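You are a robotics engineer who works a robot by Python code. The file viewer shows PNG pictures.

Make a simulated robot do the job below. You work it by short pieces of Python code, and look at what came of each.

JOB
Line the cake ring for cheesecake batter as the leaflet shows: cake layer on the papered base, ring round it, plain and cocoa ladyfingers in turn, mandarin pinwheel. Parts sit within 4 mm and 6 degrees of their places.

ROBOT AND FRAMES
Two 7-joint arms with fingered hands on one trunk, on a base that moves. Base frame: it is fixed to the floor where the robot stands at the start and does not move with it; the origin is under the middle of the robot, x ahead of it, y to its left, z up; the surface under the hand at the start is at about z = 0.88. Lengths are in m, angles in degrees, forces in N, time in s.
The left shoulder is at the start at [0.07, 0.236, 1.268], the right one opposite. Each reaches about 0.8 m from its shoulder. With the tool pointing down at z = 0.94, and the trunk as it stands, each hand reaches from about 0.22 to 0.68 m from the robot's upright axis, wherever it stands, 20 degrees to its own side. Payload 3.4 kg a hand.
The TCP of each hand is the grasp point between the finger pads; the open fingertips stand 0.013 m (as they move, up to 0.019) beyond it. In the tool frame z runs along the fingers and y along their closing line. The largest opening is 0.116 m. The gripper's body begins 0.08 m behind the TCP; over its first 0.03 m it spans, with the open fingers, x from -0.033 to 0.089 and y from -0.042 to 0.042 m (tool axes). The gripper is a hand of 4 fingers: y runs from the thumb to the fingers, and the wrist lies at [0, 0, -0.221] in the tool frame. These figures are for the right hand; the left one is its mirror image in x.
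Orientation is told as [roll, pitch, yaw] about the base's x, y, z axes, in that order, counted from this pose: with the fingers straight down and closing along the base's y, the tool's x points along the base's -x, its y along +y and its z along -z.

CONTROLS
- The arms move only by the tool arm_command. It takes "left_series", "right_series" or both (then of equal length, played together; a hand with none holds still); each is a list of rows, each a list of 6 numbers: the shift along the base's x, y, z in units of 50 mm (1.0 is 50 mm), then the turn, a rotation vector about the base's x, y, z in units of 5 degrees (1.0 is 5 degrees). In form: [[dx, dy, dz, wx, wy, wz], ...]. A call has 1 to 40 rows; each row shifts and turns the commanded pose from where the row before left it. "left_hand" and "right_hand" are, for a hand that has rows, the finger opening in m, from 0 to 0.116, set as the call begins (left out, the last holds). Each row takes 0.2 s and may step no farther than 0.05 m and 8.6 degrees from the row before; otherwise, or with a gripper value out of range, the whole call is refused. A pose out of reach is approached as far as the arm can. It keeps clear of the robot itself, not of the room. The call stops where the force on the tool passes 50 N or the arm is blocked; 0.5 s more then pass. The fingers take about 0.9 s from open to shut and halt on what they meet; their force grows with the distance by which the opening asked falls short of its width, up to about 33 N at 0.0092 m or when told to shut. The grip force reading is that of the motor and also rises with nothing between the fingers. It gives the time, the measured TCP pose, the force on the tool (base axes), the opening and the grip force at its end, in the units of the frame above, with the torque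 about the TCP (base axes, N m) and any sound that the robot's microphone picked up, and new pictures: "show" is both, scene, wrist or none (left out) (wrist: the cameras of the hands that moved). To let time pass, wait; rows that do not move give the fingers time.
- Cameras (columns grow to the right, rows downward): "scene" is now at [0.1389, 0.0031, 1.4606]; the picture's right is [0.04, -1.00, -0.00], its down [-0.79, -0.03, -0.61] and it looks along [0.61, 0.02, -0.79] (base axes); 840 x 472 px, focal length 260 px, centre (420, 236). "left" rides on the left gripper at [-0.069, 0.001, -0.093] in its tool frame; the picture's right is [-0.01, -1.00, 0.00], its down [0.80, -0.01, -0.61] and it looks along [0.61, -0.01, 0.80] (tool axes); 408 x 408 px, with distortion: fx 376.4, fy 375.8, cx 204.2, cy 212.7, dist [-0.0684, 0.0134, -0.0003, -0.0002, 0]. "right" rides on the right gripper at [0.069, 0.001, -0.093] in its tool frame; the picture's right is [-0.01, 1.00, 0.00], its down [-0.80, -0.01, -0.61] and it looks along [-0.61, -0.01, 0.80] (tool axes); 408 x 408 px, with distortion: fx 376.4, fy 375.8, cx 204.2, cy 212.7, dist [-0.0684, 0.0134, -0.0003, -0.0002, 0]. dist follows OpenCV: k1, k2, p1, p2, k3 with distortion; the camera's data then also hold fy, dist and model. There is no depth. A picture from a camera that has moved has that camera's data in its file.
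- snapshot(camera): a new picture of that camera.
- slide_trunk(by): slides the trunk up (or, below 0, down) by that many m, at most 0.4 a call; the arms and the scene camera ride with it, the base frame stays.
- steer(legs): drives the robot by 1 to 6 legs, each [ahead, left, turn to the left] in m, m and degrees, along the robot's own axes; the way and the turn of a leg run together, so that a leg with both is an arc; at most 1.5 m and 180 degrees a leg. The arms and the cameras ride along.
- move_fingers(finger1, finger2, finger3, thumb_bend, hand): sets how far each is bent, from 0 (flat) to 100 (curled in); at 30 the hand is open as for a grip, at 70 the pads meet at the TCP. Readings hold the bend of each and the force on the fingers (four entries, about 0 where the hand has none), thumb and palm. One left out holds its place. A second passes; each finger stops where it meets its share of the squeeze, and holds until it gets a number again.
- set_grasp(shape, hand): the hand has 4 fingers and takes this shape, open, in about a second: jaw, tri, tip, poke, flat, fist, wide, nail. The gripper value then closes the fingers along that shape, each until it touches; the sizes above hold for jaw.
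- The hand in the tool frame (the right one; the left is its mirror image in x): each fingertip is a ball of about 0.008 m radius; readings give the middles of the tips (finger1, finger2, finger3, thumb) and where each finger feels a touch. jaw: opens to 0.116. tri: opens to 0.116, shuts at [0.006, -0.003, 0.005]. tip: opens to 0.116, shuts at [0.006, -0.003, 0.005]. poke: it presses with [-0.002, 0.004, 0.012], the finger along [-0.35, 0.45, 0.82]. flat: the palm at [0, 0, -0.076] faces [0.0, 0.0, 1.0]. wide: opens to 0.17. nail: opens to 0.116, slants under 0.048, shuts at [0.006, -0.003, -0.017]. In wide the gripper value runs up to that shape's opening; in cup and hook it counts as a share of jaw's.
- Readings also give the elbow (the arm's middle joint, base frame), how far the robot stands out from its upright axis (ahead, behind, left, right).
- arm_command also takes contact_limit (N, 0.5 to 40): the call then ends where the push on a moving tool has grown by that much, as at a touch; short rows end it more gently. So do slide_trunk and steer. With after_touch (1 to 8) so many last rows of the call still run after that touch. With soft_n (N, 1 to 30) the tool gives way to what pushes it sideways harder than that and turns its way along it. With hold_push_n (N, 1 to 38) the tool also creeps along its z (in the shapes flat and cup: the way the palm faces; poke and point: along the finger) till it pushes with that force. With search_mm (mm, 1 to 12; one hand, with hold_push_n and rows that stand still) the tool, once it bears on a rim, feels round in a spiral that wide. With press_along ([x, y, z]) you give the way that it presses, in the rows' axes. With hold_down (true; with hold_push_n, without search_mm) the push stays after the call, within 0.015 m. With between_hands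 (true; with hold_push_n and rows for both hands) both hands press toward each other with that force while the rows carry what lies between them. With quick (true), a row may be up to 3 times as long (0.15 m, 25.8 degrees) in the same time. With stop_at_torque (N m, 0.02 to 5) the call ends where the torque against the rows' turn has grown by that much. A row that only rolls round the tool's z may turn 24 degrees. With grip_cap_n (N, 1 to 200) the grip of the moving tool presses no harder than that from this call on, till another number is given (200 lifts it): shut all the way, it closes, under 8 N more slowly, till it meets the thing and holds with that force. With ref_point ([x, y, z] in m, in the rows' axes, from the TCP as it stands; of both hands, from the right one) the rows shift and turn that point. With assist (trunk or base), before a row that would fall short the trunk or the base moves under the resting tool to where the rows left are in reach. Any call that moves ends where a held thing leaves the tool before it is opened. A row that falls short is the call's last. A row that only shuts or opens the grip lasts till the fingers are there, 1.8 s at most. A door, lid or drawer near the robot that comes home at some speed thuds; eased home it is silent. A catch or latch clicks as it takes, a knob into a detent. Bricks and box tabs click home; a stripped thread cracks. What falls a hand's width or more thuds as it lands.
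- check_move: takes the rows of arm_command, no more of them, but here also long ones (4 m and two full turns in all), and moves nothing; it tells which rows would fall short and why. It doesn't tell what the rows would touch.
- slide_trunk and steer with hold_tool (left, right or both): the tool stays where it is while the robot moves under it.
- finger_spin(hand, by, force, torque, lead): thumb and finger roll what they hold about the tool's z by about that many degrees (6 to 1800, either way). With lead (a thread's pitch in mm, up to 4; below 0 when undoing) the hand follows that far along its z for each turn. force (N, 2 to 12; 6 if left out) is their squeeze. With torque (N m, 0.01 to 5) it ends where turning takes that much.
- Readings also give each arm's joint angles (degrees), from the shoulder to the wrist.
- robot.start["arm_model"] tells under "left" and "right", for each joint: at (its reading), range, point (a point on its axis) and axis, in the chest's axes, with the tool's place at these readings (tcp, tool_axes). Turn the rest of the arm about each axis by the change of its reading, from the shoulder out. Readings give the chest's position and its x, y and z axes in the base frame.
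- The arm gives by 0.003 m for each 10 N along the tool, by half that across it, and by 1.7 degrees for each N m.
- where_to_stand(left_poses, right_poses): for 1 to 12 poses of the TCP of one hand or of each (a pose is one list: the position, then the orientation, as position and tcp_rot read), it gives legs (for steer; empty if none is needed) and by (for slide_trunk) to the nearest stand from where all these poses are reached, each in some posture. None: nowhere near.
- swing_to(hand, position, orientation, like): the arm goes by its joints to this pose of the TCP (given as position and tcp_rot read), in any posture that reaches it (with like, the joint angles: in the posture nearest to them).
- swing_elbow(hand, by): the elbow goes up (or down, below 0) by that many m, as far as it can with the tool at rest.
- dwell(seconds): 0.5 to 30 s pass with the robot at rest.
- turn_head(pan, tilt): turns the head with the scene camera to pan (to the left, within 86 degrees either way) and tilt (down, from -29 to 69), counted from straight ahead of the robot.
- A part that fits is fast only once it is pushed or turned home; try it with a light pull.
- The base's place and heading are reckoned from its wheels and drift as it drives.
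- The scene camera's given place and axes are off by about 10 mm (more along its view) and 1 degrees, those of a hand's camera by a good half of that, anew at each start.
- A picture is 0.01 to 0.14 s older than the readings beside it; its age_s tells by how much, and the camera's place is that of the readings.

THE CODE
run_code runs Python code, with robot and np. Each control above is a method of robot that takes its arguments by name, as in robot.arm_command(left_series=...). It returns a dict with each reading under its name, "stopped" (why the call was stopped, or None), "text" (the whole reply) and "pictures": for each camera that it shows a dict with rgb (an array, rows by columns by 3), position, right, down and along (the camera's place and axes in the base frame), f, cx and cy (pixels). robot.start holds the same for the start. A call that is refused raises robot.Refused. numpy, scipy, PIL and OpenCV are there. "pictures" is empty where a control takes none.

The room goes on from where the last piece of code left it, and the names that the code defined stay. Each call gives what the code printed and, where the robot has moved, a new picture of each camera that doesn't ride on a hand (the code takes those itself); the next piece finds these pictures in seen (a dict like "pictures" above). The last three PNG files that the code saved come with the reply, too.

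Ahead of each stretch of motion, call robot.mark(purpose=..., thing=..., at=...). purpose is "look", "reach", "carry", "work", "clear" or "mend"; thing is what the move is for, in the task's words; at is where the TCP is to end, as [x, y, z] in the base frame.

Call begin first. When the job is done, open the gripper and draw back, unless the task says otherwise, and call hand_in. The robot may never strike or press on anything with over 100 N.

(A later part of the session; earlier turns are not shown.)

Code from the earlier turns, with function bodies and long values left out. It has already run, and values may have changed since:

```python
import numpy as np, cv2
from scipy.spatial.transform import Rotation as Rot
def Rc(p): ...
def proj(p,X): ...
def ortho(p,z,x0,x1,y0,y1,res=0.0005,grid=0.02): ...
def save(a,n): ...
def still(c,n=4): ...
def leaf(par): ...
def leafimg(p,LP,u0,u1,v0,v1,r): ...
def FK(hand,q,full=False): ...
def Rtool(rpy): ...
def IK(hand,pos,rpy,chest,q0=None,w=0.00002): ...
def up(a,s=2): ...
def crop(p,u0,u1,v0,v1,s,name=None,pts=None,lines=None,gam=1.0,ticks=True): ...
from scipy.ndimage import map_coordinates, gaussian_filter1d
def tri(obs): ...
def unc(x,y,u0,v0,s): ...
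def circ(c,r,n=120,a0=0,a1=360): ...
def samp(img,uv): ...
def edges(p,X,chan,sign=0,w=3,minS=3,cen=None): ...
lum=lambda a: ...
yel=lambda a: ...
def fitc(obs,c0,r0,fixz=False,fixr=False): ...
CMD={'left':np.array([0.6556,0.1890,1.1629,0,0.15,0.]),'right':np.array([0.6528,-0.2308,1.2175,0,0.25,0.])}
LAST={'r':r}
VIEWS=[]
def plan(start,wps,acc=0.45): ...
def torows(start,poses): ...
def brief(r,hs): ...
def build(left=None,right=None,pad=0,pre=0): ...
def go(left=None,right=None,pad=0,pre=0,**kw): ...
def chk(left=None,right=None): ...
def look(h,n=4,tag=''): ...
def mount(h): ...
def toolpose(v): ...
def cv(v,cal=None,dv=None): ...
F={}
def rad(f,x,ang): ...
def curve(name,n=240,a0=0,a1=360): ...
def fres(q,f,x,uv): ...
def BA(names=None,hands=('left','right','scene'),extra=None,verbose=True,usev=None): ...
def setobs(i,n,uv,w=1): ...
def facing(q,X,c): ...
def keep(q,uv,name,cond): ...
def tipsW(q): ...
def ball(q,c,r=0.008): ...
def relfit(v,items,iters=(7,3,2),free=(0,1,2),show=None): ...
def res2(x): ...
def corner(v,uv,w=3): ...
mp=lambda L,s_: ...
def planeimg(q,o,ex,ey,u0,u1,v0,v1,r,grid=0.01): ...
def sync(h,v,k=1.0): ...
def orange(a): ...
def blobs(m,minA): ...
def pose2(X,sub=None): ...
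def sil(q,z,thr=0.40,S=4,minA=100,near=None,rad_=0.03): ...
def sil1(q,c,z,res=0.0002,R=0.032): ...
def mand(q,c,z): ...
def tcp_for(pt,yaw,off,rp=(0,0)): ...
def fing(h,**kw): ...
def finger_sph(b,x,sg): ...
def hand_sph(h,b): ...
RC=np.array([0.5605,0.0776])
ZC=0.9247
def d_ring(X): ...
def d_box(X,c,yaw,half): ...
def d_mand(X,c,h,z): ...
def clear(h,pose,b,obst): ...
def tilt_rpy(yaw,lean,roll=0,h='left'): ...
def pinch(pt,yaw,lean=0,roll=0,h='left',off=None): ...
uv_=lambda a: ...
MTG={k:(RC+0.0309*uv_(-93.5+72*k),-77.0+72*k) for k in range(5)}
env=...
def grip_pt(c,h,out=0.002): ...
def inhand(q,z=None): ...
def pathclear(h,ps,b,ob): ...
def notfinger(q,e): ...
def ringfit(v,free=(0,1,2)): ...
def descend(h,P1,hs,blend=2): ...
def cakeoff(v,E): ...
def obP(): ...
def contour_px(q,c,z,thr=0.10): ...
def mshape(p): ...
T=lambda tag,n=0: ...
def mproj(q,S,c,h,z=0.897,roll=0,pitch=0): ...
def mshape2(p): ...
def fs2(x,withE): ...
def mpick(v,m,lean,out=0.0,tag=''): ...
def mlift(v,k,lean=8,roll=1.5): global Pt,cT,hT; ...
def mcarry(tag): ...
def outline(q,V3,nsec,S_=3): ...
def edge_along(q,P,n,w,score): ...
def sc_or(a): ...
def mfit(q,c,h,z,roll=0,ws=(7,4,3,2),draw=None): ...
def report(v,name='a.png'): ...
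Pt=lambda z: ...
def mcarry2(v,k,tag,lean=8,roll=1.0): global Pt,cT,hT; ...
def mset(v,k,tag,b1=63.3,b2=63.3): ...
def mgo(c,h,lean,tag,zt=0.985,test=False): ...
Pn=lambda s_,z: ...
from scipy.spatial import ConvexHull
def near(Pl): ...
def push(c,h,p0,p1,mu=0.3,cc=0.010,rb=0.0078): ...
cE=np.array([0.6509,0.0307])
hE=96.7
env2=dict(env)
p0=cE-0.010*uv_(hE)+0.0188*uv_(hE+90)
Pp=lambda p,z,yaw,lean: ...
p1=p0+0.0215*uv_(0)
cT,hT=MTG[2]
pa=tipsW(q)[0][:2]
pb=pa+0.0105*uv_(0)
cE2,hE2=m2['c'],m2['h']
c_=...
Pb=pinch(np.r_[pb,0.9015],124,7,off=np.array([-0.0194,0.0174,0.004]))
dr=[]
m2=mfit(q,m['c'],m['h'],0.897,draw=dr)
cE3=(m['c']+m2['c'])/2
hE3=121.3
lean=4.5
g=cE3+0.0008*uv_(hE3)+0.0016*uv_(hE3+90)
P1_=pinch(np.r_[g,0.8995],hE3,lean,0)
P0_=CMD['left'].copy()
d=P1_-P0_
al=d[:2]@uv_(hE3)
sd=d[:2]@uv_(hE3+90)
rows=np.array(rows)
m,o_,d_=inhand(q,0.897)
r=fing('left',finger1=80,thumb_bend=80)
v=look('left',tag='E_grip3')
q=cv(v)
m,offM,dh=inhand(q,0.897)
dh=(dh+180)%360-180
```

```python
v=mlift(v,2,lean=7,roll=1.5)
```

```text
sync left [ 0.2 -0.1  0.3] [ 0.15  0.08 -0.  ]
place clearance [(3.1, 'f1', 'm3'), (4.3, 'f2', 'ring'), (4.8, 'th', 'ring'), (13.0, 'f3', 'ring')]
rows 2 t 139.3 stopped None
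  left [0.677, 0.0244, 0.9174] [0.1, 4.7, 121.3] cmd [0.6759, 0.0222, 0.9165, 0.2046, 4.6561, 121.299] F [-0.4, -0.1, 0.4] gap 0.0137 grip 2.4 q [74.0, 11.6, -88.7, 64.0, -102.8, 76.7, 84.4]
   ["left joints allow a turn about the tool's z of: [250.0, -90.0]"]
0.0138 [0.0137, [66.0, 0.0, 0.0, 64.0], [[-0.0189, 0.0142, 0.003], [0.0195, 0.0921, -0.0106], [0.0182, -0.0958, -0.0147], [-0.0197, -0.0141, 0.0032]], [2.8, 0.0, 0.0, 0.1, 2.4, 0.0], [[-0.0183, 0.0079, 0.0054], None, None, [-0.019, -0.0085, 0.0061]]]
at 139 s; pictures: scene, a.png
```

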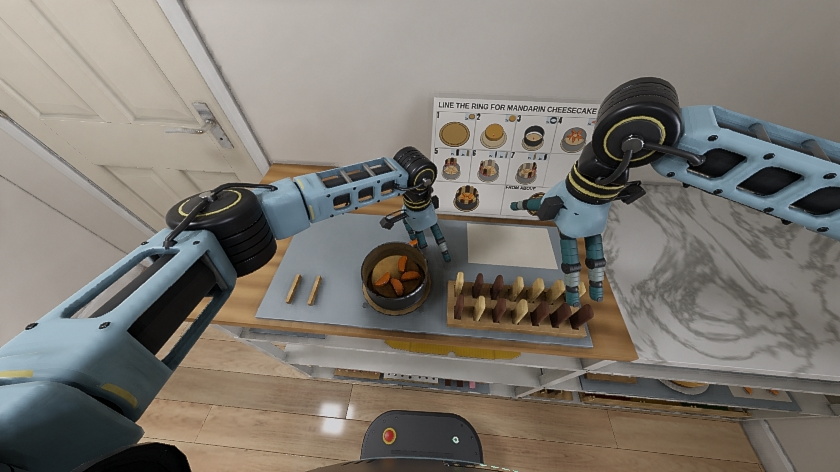

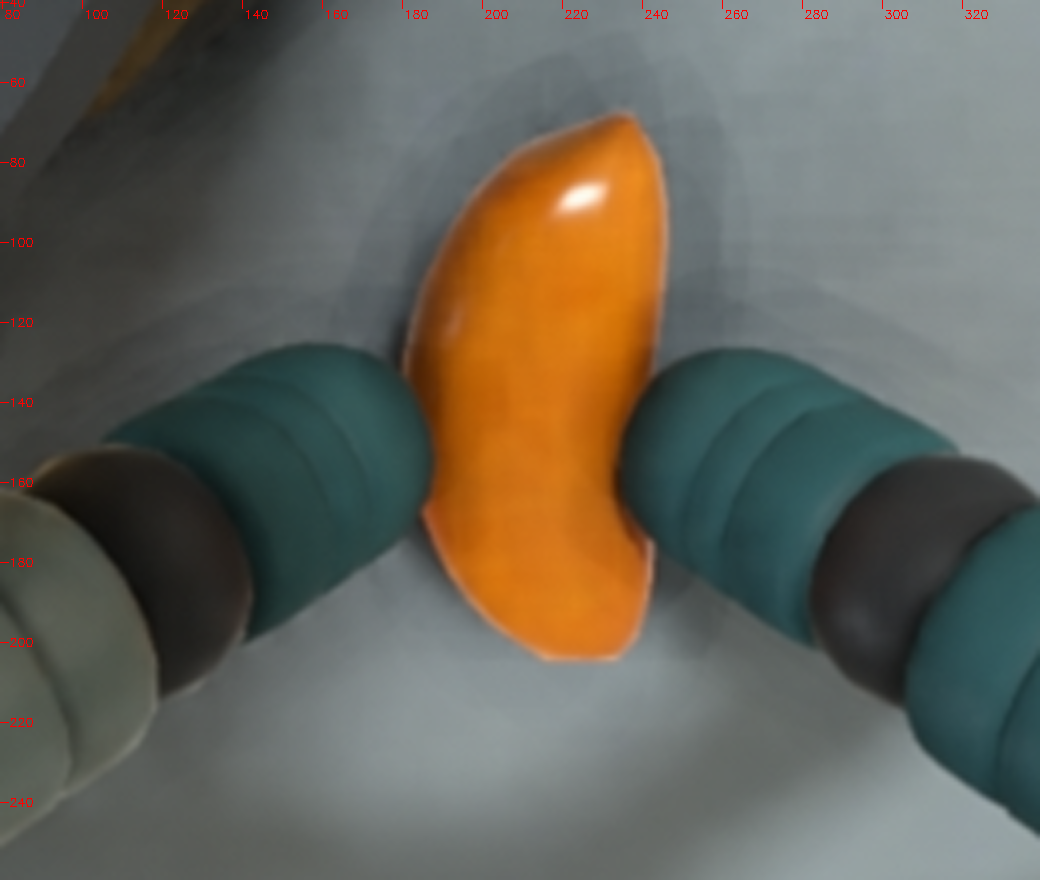

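```python
lean,roll=6.5,1.3
Pt=lambda z:pinch(np.r_[cT,z],hT-dh,lean,roll,off=offM)
Pg=CMD['left'].copy(); Pa=Pg.copy(); Pa[2]=0.989; Pa[3:]+=(Pt(0.98)[3:]-Pg[3:])*0.08
W=[(Pa,0.026,0.022),(Pt(0.983),0.035,0.018),(Pt(0.943),0.018)]
pc_=pathclear('left',plan(CMD['left'],W),[66,0,0,64],env); print(pc_); assert pc_[0]>3
r=go(left=W)
print([r.get('left_'+k) for k in['finger_gap','bend','fingertips','finger forces','touch']])
v=look('left',tag='E_over'); E=ringfit(v); q=cv(v); print('cake',cakeoff(v,E))
X=q['T']+q['RT']@offM; dr=[]; m2=mfit(q,X[:2],hT,X[2],draw=dr); print(m2)
o2=q['RT'].T@(np.r_[m2['c'],X[2]]-q['T']); d2=(m2['h']-np.degrees(np.arctan2(-q['RT'][1,0],-q['RT'][0,0]))+180)%360-180
print('then',offM,dh,'now',o2,d2,'off target',np.round(X[:2]-cT,4))
crop(q,0,408,0,408,2.5,'a.png',lines=[proj(q,curve(k_)) for k_ in['C','R','skirt']]+dr,gam=0.7)
report(v,'b.png')
```

```text
(6.7, 'f1', 'ring', 0)
rows 12 t 142.7 stopped None
  left [0.5742, 0.0892, 0.9512] [1.3, 6.4, 66.3] cmd [0.5725, 0.0867, 0.9532, 1.3, 6.5, 66.4382] F [-0.4, 0.0, 0.1] gap 0.0136 grip 2.7 q [74.9, 35.4, -88.0, 100.0, -97.7, 82.2, 40.6]
   ["left joints allow a turn about the tool's z of: [210.0, -130.0]"]
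[0.0136, [66.0, 0.0, 0.0, 64.0], [[-0.0189, 0.0142, 0.003], [0.0195, 0.0921, -0.0106], [0.0182, -0.0958, -0.0147], [-0.0197, -0.0141, 0.0032]], [2.5, 0.0, 0.1, 0.0, 2.2, 0.0], [[-0.018, 0.0074, 0.0049], None, None, [-0.0187, -0.0091, 0.0067]]]
dv [-0.16 -0.14  0.07] n [116, 121, 60] med 0.57
cake [0.43 0.85]
{'c': array([0.58037568, 0.10342917]), 'h': np.float64(66.6908508733046), 'n': 57, 'med': 0.36, 'grow': np.float64(0.09)}
then [-0.0175713  -0.00130039  0.00823187] 0.5617744586273545 now [-0.0172799  -0.000401    0.00828536] 0.402054830508348 off target [0.0012 0.0019]
 slot 3 err mm [-0.3 -0.1] deg 1.8 32 0.27 0.17
 slot 0 err mm [-1.4 -2.9] deg -0.7 133 0.5 0.19
 slot 4 err mm [-0.4 -1.2] deg -0.8 110 0.44 -0.14
 slot 1 err mm [-1.7 -0.5] deg 4.1 55 0.31 -0.51
at 143 s; pictures: scene, a.png, b.png
```

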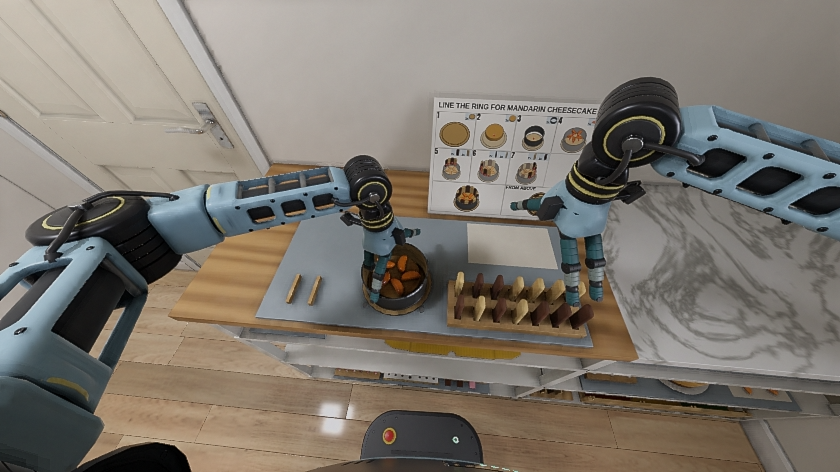

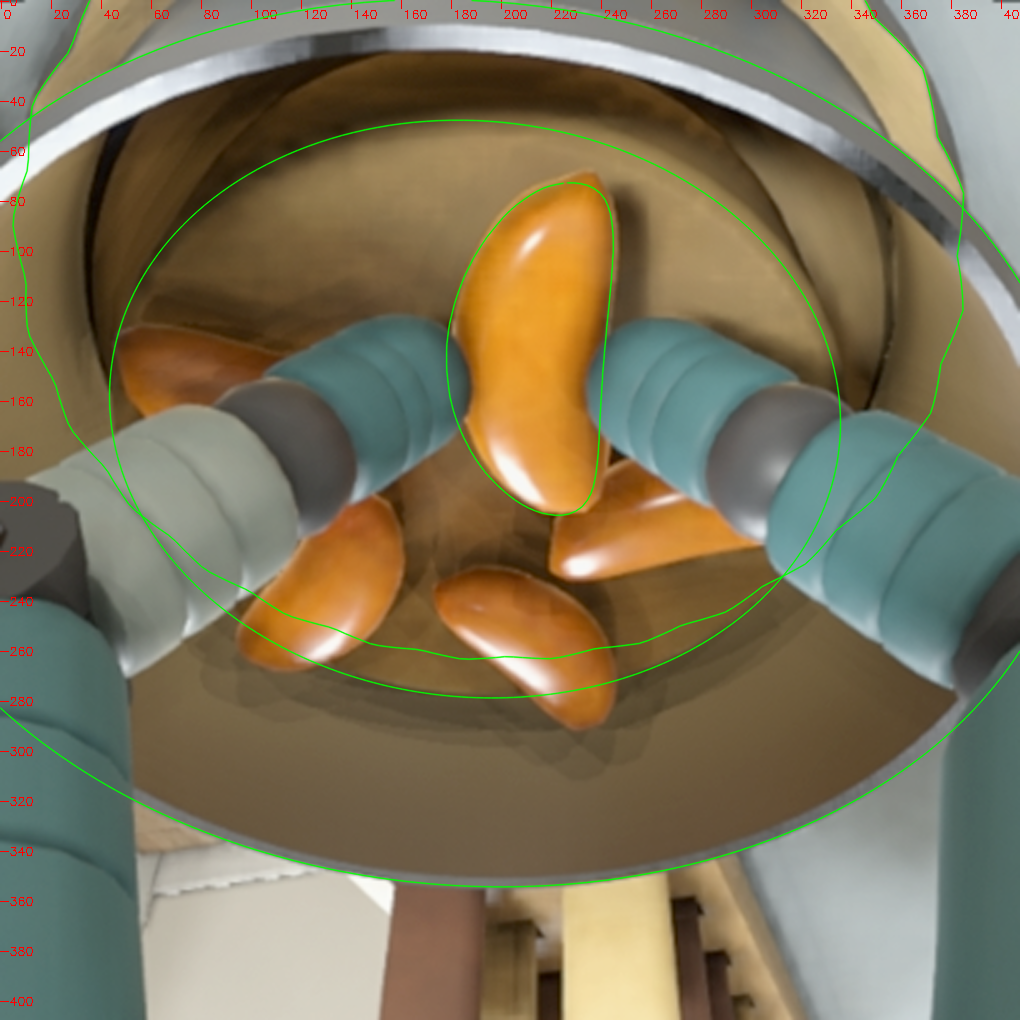

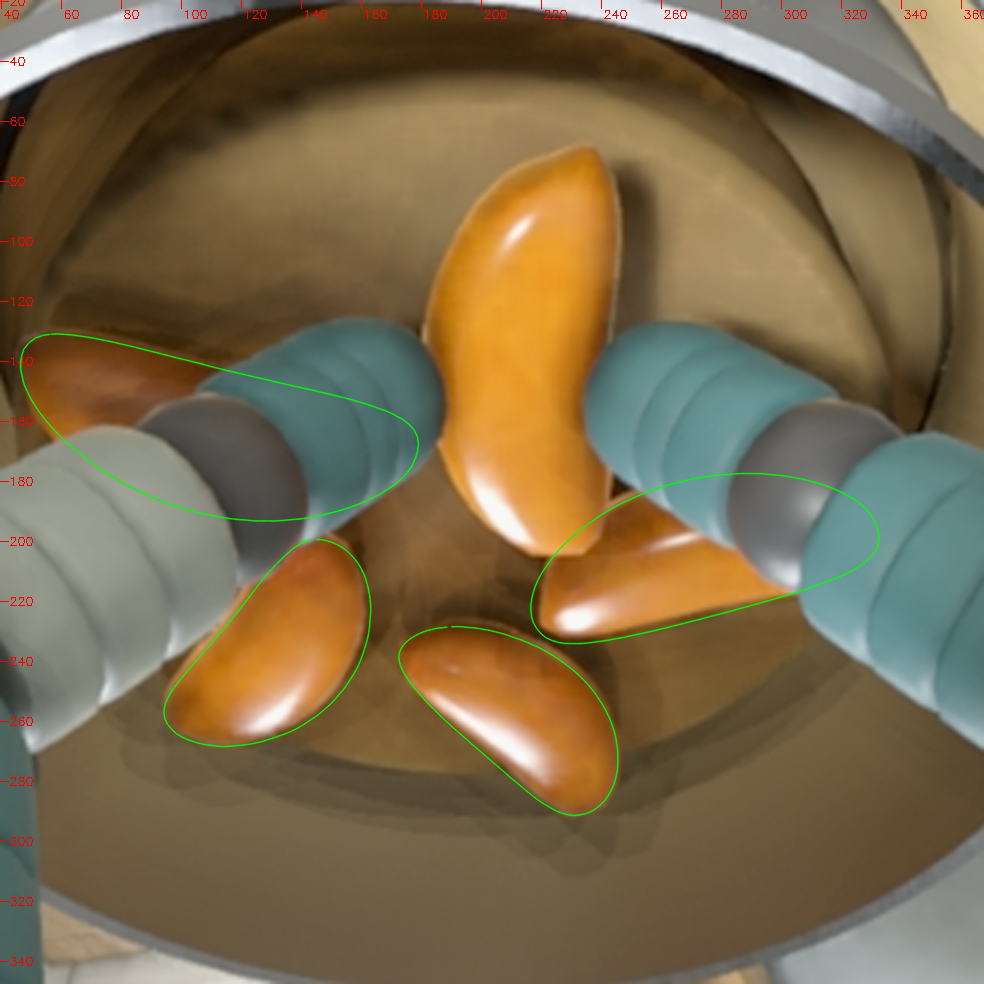

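```python
offM=np.array([-0.0174,-0.0007,0.0083]); dh=1.3
print(clear('left',Pt(ZC+0.0068),[63.8,0,0,62.6],obP()))
v=mset(v,2,'E',b1=63.8,b2=62.6)
```

```text
[(3.6, 'f1', 'm3'), (3.7, 'f2', 'ring'), (4.4, 'th', 'ring'), (13.0, 'f3', 'ring')]
sync left [ 1.1  1.9 -1.3] [ 0.02 -0.09 -0.15]
rows 5 t 144.2 stopped None
  left [0.5733, 0.0857, 0.9427] [1.4, 6.5, 65.8] cmd [0.573, 0.0868, 0.9411, 1.3, 6.5, 65.7] F [-0.4, 1.0, 0.9] gap 0.0136 grip 2.7 q [74.0, 34.6, -88.6, 99.0, -98.6, 81.3, 40.0]
   ["left joints allow a turn about the tool's z of: [210.0, -130.0]"]
[0.0136, [2.9, 0.0, 0.0, 0.0, 2.3, 0.0], [[-0.0179, 0.008, 0.0053], None, None, [-0.0186, -0.0091, 0.0064]]]
t 145.6 None pos [0.5733, 0.0857, 0.9426] F [0.4, -0.2, 0.0] bend [64.0, 0.0, 0.0, 62.0] ff [0.1, 0.1, 0.0, 0.0, 0.2, 0.0] gap 0.0219 grip 0.1 
   tips [[-0.0192, 0.0182, 0.0035], [0.0195, 0.0921, -0.0106], [0.0182, -0.0958, -0.0147], [-0.0192, -0.0196, 0.005]] touch None
dv [-0.01 -0.13 -1.13] n [109, 140, 50] med 0.84
cake [0.65 0.81]
 slot 3 err mm [-0.6 -0.3] deg 0.3 40 0.31 0.63
 slot 0 err mm [-1.3 -2.7] deg -1.9 107 0.44 0.17
 slot 4 err mm [-0.4 -0.7] deg 1.7 107 0.38 0.36
 slot 1 err mm [-1.1 -0.2] deg 4.0 66 0.44 0.22
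 slot 2 err mm [ 1.2 -1.1] deg 0.4 101 0.54 -0.1
sync left [ 0.5 -0.8  0.4] [ 0.03 -0.07  0.08]
at 146 s; pictures: scene, a.png
```

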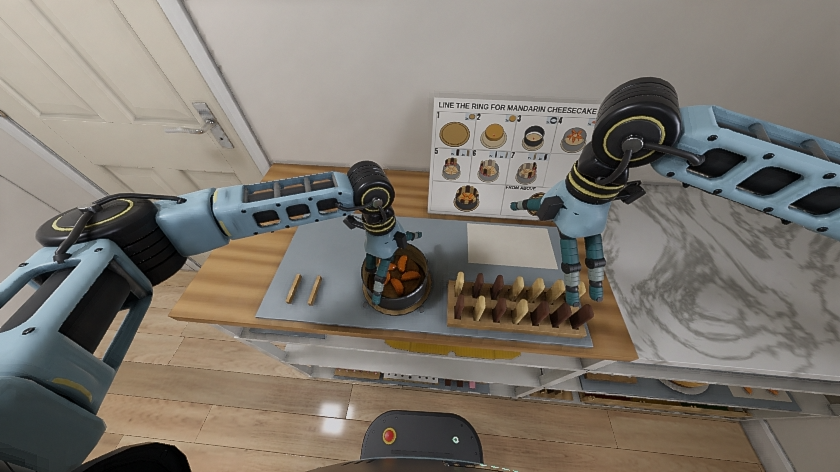

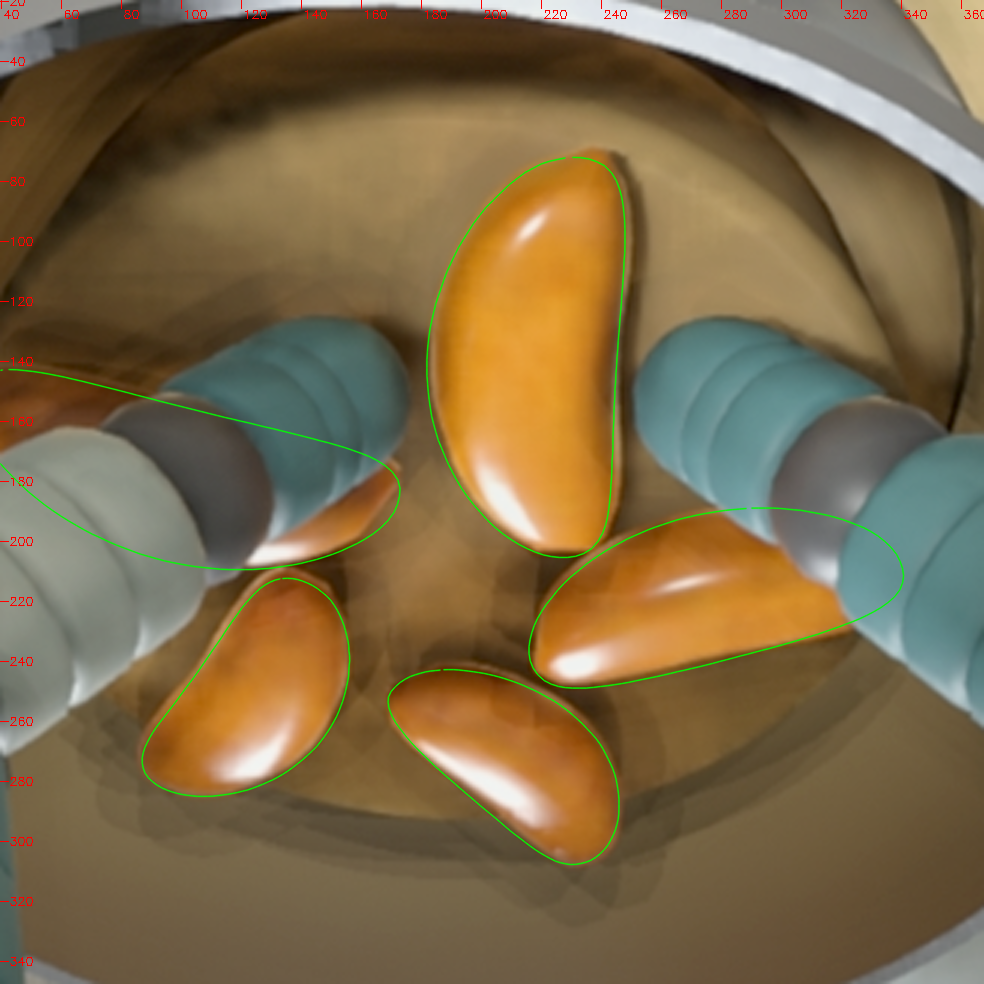

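```python
print([(w['i'],w['tag']) for w in VIEWS if w['hand']=='left'])
print(MTG, RC, F['C'], F['R'])
for w in VIEWS:
    if w['hand']=='left' and (w['tag'].endswith('_over') or w['tag'].endswith('_rel')):
        q_=cv(w); out=[]
        for j in range(5):
            c_,h_=MTG[j]; u=proj(q_,np.r_[c_,ZC+0.007])
            if not(10<u[0]<398 and 10<u[1]<398): out.append('-'); continue
            try:
                m=mfit(q_,c_,h_,ZC+0.0068); out.append('%d:(%.1f,%.1f|%.0f|n%d m%.1f)'%(j,*((m['c']-c_)*1000),(m['h']-h_+180)%360-180,m['n'],m['med']))
            except Exception as e: out.append('x')
        print(w['i'],w['tag'],'yaw',round(w['cmd'][5]),' '.join(out))
```

```text
[(0, 'start'), (2, 'drive'), (4, 'cake_in1'), (5, 'cake_in2'), (6, 'cake_grip'), (7, 'cake_over'), (8, 'cake_down'), (9, 'wait'), (17, 'ring_over'), (19, 'ring_down'), (21, 'wait2'), (22, 'tip_open'), (24, 'B_pre'), (26, 'B_pre2'), (28, 'B_pre3'), (30, 'B_down'), (31, 'B_grip'), (32, 'B_grip'), (33, 'B_grip'), (34, 'B_over'), (35, 'B_set'), (36, 'B_rel'), (37, 'E_pre'), (38, 'E_grip'), (39, 'E_open'), (40, 'E_grip'), (41, 'E_over'), (42, 'E_fell'), (45, 'E_tip0'), (46, 'E_tip1'), (48, 'D_pre'), (49, 'D_grip'), (50, 'lift'), (51, 'D_over'), (52, 'D_rel'), (53, 'C_pre'), (54, 'C_grip'), (55, 'C_over'), (56, 'C_rel'), (57, 'A_pre'), (58, 'A_grip'), (59, 'lift'), (60, 'A_sq'), (61, 'A_over'), (62, 'A_rel'), (63, 'E_push0'), (64, 'E_push1'), (66, 'E_flat'), (67, 'E_sweep'), (68, 'E_sweep2'), (69, 'E_at'), (70, 'E_grip3'), (71, 'lift'), (72, 'E_over'), (73, 'E_rel')]
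{0: (array([0.5586136 , 0.04675763]), -77.0), 1: (array([0.5892499 , 0.06627511]), -5.0), 2: (array([0.58015482, 0.1014432 ]), 67.0), 3: (array([0.54389744, 0.1036608 ]), 139.0), 4: (array([0.53058424, 0.06986326]), 211.0)} [0.5605 0.0776] {'type': 'c', 'x': array([0.55976812, 0.07747584, 0.92445315, 0.05463201])} {'type': 'c', 'x': array([0.5607582 , 0.07820182, 0.95436297, 0.07347214])}
7 cake_over yaw 90 0:(0.0,0.0|0|n0 m0.0) 1:(0.0,0.0|0|n0 m0.0) 2:(-4.4,21.3|-65|n0 m0.0) 3:(0.0,0.0|0|n0 m0.0) 4:(0.0,0.0|0|n0 m0.0)
17 ring_over yaw 70 0:(7.4,7.0|-3|n20 m0.1) 1:(2.2,8.4|-75|n0 m0.0) 2:(0.0,0.0|0|n0 m0.0) 3:(-4.6,9.1|-19|n1 m0.0) 4:(6.8,-0.1|6|n29 m0.9)
34 B_over yaw 139 0:(0.2,1.6|2|n12 m0.5) 1:(-2.2,-8.0|57|n58 m0.4) 2:(-2.1,-1.4|-0|n1 m0.0) 3:(5.4,-3.6|-0|n53 m0.2) 4:(-2.2,2.2|5|n10 m0.2)
36 B_rel yaw 139 0:(4.2,14.5|-9|n0 m0.0) 1:(2.0,0.1|62|n13 m0.3) 2:(4.4,-3.6|4|n2 m0.0) 3:(-0.3,-0.3|1|n94 m0.4) 4:(-6.1,5.7|34|n10 m0.4)
41 E_over yaw 88 - - - - -
51 D_over yaw -75 0:(-0.7,3.2|0|n59 m0.6) 1:(-0.9,-3.4|7|n7 m0.4) 2:(-13.1,-5.1|-18|n14 m0.5) 3:(-1.5,0.8|-0|n99 m0.5) 4:(32.6,31.8|175|n20 m0.4)
52 D_rel yaw -76 0:(-1.4,-1.9|-0|n82 m0.3) 1:(2.5,-15.3|42|n7 m0.7) 2:(-1.9,-7.2|-3|n23 m0.4) 3:(-1.2,0.7|1|n105 m0.7) 4:(-2.5,7.5|-34|n10 m0.3)
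55 C_over yaw -150 0:(-0.6,-2.0|-1|n39 m0.3) 1:(0.5,-1.1|-6|n36 m0.8) 2:(7.1,-4.6|56|n58 m0.5) 3:(-0.9,-0.0|6|n41 m0.2) 4:(3.1,2.3|1|n46 m0.2)
56 C_rel yaw -151 0:(-1.4,-1.6|-0|n47 m0.3) 1:(-14.1,10.6|-17|n0 m0.0) 2:(7.6,-8.2|48|n32 m0.2) 3:(-1.2,0.3|6|n56 m0.4) 4:(0.7,1.2|3|n82 m0.3)
61 A_over yaw -6 0:(-1.9,-1.7|5|n39 m0.2) 1:(-6.6,1.4|1|n47 m0.4) 2:(4.9,0.1|15|n13 m0.3) 3:(-1.7,-0.6|3|n69 m0.3) 4:(-1.0,0.1|-1|n135 m0.6)
62 A_rel yaw -7 0:(-2.3,-1.6|5|n61 m0.3) 1:(-2.0,-0.5|2|n84 m0.3) 2:(-0.5,2.9|-9|n12 m0.4) 3:(-2.4,0.4|3|n92 m0.4) 4:(-1.1,0.7|-1|n103 m0.4)
72 E_over yaw 66 0:(-1.4,-2.8|-1|n133 m0.5) 1:(-1.7,-0.6|4|n55 m0.3) 2:(-0.6,-1.9|0|n59 m0.4) 3:(-0.2,0.1|2|n36 m0.2) 4:(-0.4,-1.2|-1|n110 m0.4)
73 E_rel yaw 66 0:(-1.3,-2.7|-2|n108 m0.5) 1:(-1.1,-0.3|4|n67 m0.5) 2:(1.2,-1.1|0|n101 m0.5) 3:(-0.6,-0.3|0|n41 m0.3) 4:(-0.5,-0.7|2|n103 m0.4)
at 146 s; pictures: none, as the robot has not moved
```

```python
vr=look('right',n=6,tag='rack0'); qr=cv(vr)
crop(qr,0,408,0,408,2.5,'a.png')
vs=look('scene',n=6,tag='rack0')
crop(vs,435,605,260,345,7,'b.png')
print([(w['i'],w['tag'],np.round(w['cmd'],3).tolist()) for w in VIEWS if w['hand']=='right'])
print([(w['i'],w['tag']) for w in VIEWS if w['hand']=='scene'])
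print(LAST['r']['text'])
```

```text
Traceback (most recent call last):
  File "code96", line 5, in <module>
    print([(w['i'],w['tag'],np.round(w['cmd'],3).tolist()) for w in VIEWS if w['hand']=='right'])
                                     ~^^^^^^^
KeyError: 'cmd'
at 146 s; pictures: a.png, b.png
```

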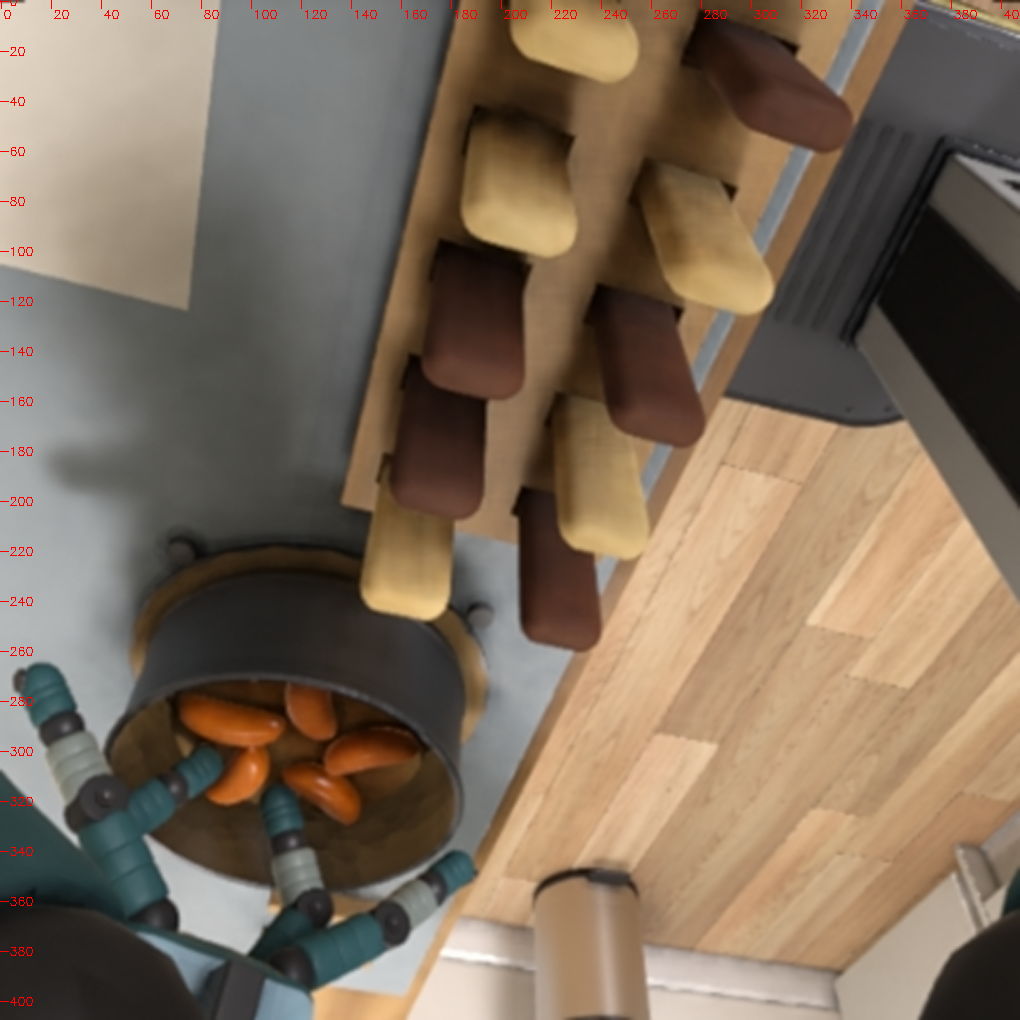

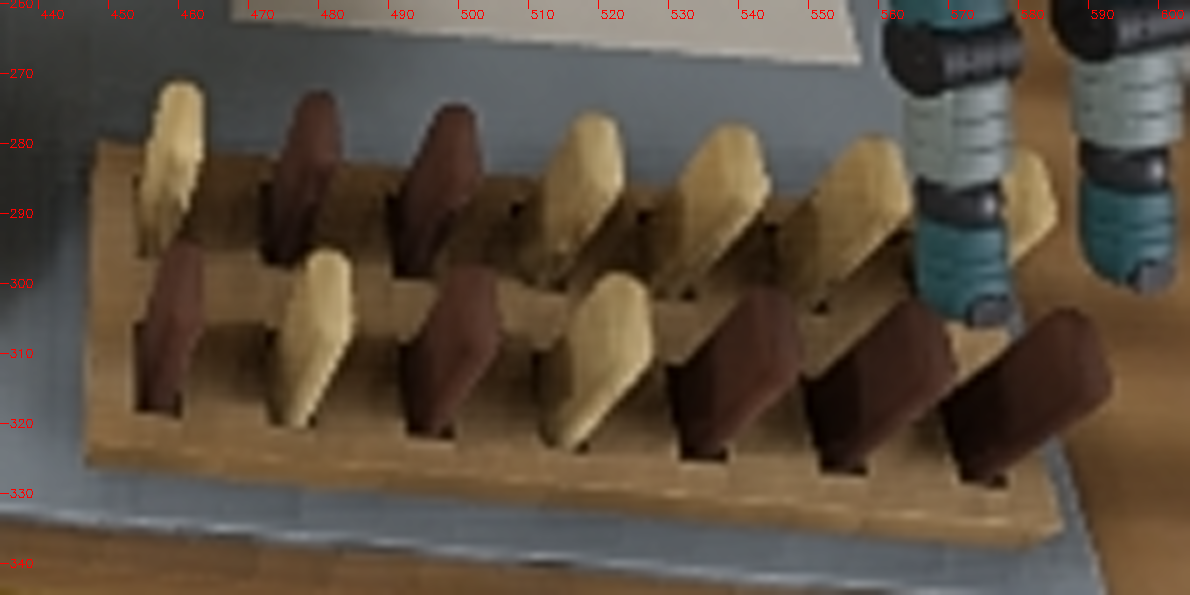

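```python
for w in VIEWS:
    if w['hand']=='scene': print(w['i'],'scene',w['tag']); continue
    q_=cv(w); u=proj(q_,np.array([[0.535,-0.065,0.975],[0.485,-0.065,0.975],[0.527,-0.23,0.975]])); dz=(np.array([0.535,-0.065,0.975])-q_['position'])
    vis=[(0<a<408 and 0<b<408) for a,b in u]
    if any(vis) and dz@q_['along']>0: print(w['i'],w['hand'],w['tag'],np.round(q_['position'],3),np.round(u).tolist(),'dv' in w)
```

```text
1 right start [ 0.454 -0.235  1.317] [[399.0, 43.0], [416.0, -22.0], [210.0, 32.0]] True
4 left cake_in1 [0.623 0.299 1.166] [[360.0, 374.0], [314.0, 391.0], [406.0, 431.0]] True
11 scene s1
14 scene 
20 right wait [ 0.552 -0.255  1.186] [[162.0, 235.0], [226.0, 247.0], [239.0, -1.0]] True
23 scene 
25 scene 
27 scene 
29 scene 
43 scene 
44 right E_fell [ 0.552 -0.255  1.185] [[162.0, 235.0], [226.0, 247.0], [239.0, -2.0]] False
47 right E_tip1 [ 0.552 -0.255  1.185] [[162.0, 234.0], [226.0, 247.0], [239.0, -2.0]] False
65 right E_push1 [ 0.552 -0.255  1.186] [[161.0, 235.0], [225.0, 247.0], [238.0, -1.0]] False
74 right rack0 [ 0.552 -0.255  1.185] [[162.0, 235.0], [226.0, 247.0], [239.0, -1.0]] False
75 scene rack0
at 146 s; pictures: none, as the robot has not moved
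```

```python
crop(qr,130,330,0,200,5,'a.png',gam=0.8)
crop(qr,125,285,130,290,6,'b.png',gam=0.8)
v1=VIEWS[1]; crop(cv(v1),130,408,0,160,4,'c.png',gam=0.8)
```

```text
at 146 s; pictures: a.png, b.png, c.png
```

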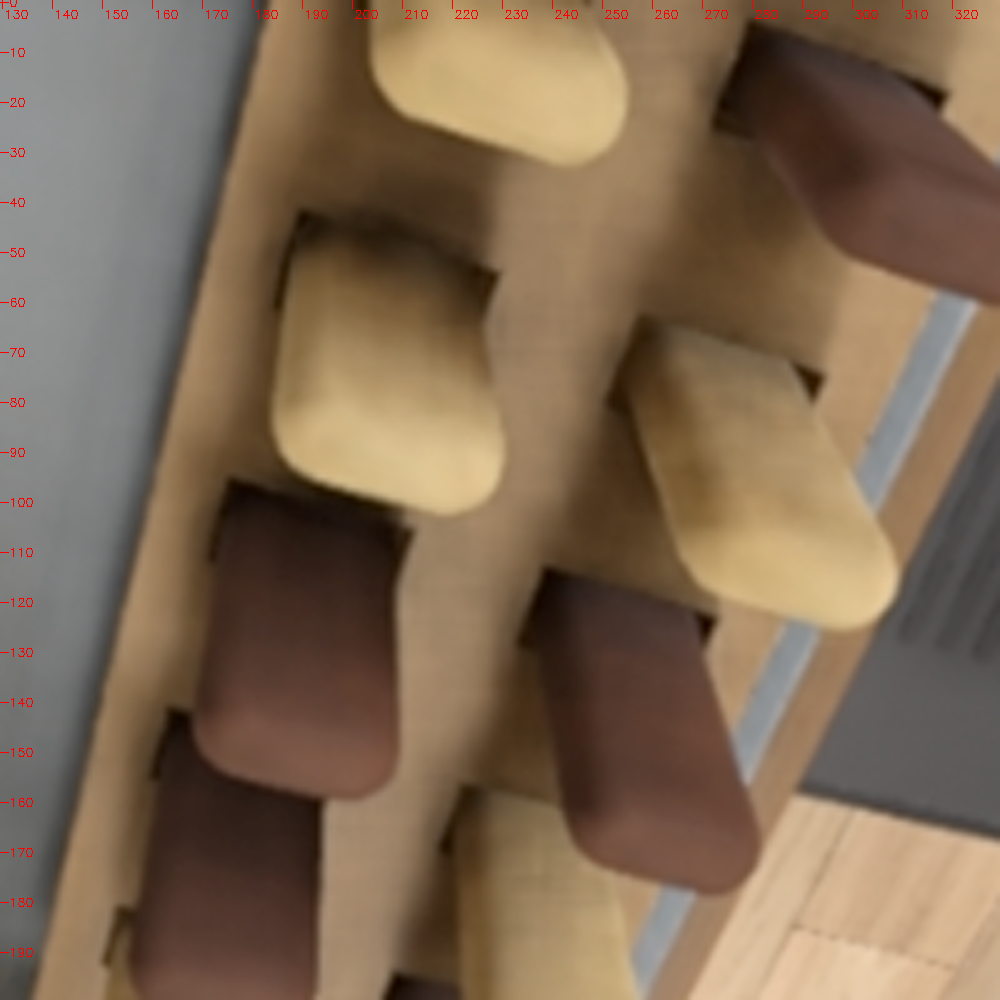

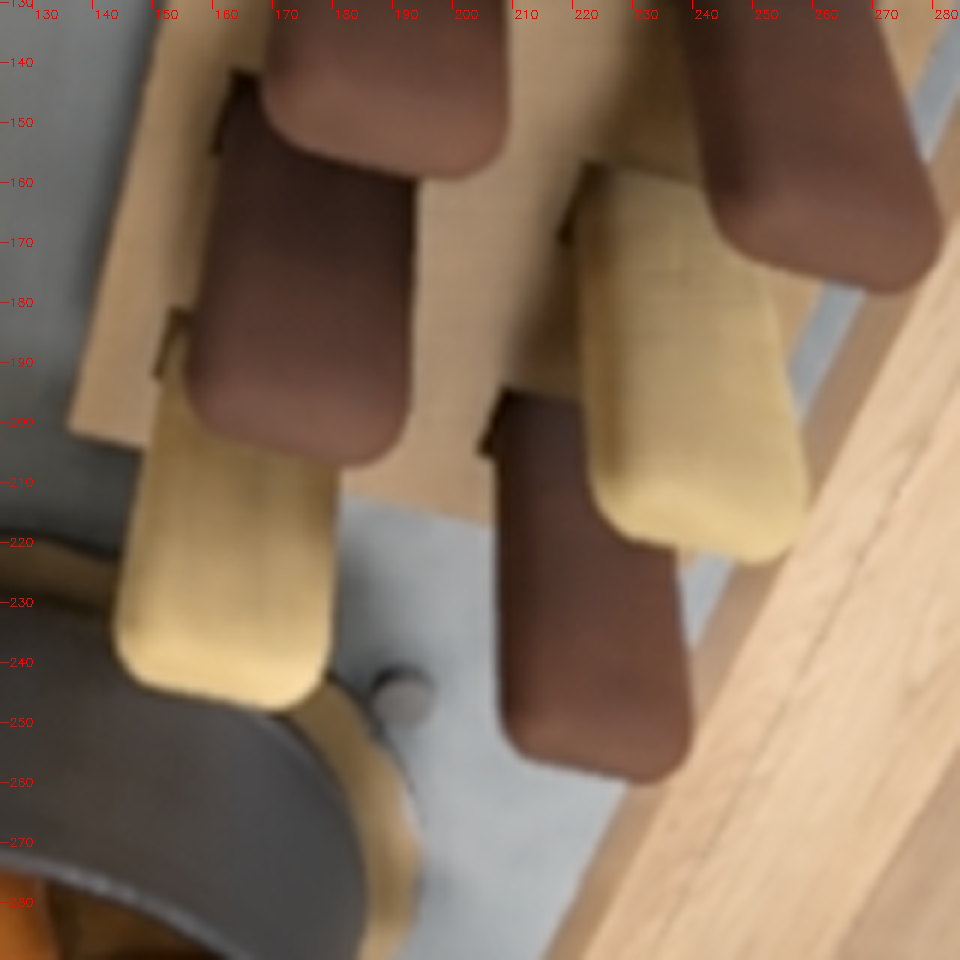

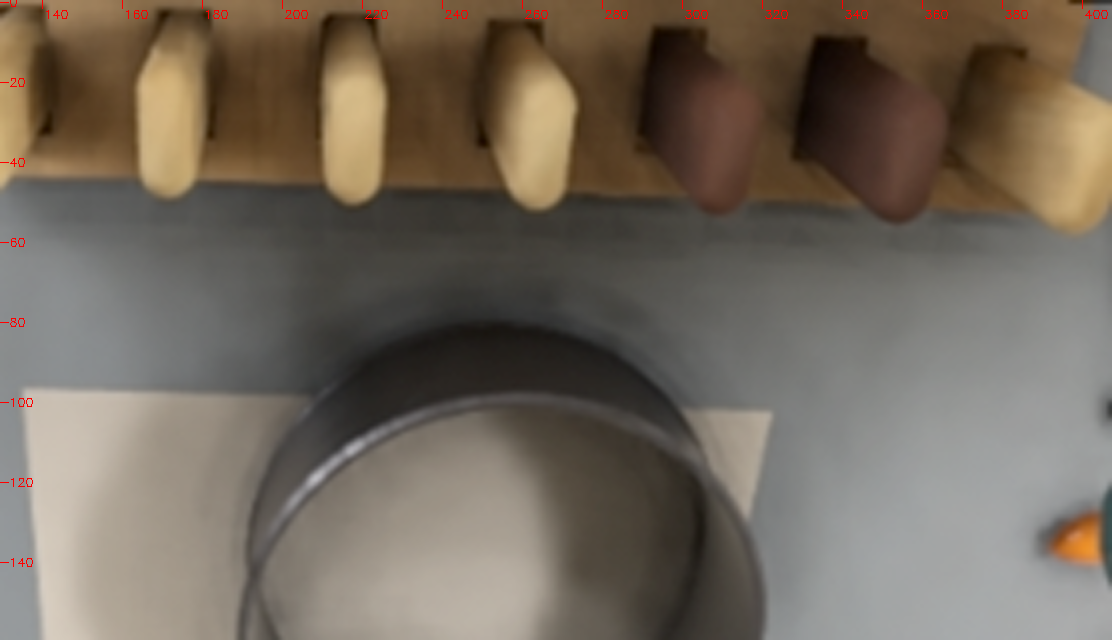

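```python
_k=np.arange(900)+0.5; _z=1-2*_k/900; _p=np.pi*(1+5**.5)*_k
LU=np.c_[np.sqrt(1-_z**2)*np.cos(_p),np.sqrt(1-_z**2)*np.sin(_p),_z]; LS=np.sign(LU)
def lf_body(S,U,dim):
    """dim: w,t,L,r,rz. body frame: x width, y thickness, z up, origin at the middle of the top"""
    w,t,L,r,rz=dim[:5]; rr=np.array([r,min(r,t/2),rz])
    return S*(np.array([w,t,L])/2-rr)+U*rr-[0,0,L/2]
def lf_R(p): return (Rot.from_rotvec([np.radians(p[4]),np.radians(p[5]),0])*Rot.from_euler('z',p[3],degrees=True)).as_matrix()
def lf_w(S,U,dim,p): return lf_body(S,U,dim)@lf_R(p).T+p[:3]
def lf_sil(q,dim,p,step=2.0):
    X=lf_w(LS,LU,dim,p); d=(X-q['position'])@q['along']
    if d.min()<0.02: return None
    xn=(X-q['position'])@Rc(q); xn=xn[:,:2]/xn[:,2:]
    hv=ConvexHull(xn).vertices; hv=np.r_[hv,hv[0]]; f=q['f']; s=np.r_[0,np.cumsum(np.linalg.norm(np.diff(xn[hv],axis=0),axis=1))]*f
    ss=np.arange(0,s[-1],step); i=np.clip(np.searchsorted(s,ss,'right')-1,0,len(s)-2); a=(ss-s[i])/(s[i+1]-s[i]); w0=(1-a)/d[hv[i]]; w1=a/d[hv[i+1]]; a=(w1/(w0+w1))[:,None]
    S=LS[hv[i]]*(1-a)+LS[hv[i+1]]*a; U=LU[hv[i]]*(1-a)+LU[hv[i+1]]*a; X=lf_w(S,U,dim,p); P=proj(q,X)
    t=np.roll(P,-1,0)-np.roll(P,1,0); t/=np.linalg.norm(t,axis=1,keepdims=True); n=np.c_[t[:,1],-t[:,0]]
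    if ((P-P.mean(0))*n).sum()<0: n=-n
    return dict(S=S,U=U,X=X,P=P,n=n,d=np.linalg.norm(X-q['position'],axis=1))
def inpoly(P,poly,m=0):
    c=poly.astype(np.float32).reshape(-1,1,2); return np.array([cv2.pointPolygonTest(c,(float(a),float(b)),True)>-m for a,b in P])
def sc_col(a):
    a=gaussian_filter1d(a,2.0,axis=1); g=np.gradient(a,axis=1); return np.linalg.norm(g,axis=2)*4
RK=np.array([0.5345,-0.065,-2.5,0.042,0.050,0.975])
def slot(i,j,rk=None):
    rk=RK if rk is None else rk
    return np.r_[rk[:2]-i*rk[4]*uv_(rk[2])-j*rk[3]*uv_(rk[2]+90),rk[5],rk[2],0,0]
DIM=np.array([0.024,0.010,0.080,0.004,0.004])
for nm,w in (('a.png',vr),('b.png',VIEWS[1]),('c.png',T('E_over'))):
    q_=cv(w); L=[lf_sil(q_,DIM,slot(i,j)) for i in (0,1) for j in range(7)]
    L=[s['P'][s['X'][:,2]>0.916] for s in L if s is not None and np.abs(s['P']).max()<700]
    crop(q_,*((100,380,0,280,3.5) if nm=='a.png' else (80,408,0,100,3.5) if nm=='b.png' else (120,340,320,408,5)),nm,lines=L,gam=0.8)
```

```text
at 146 s; pictures: a.png, b.png, c.png
```

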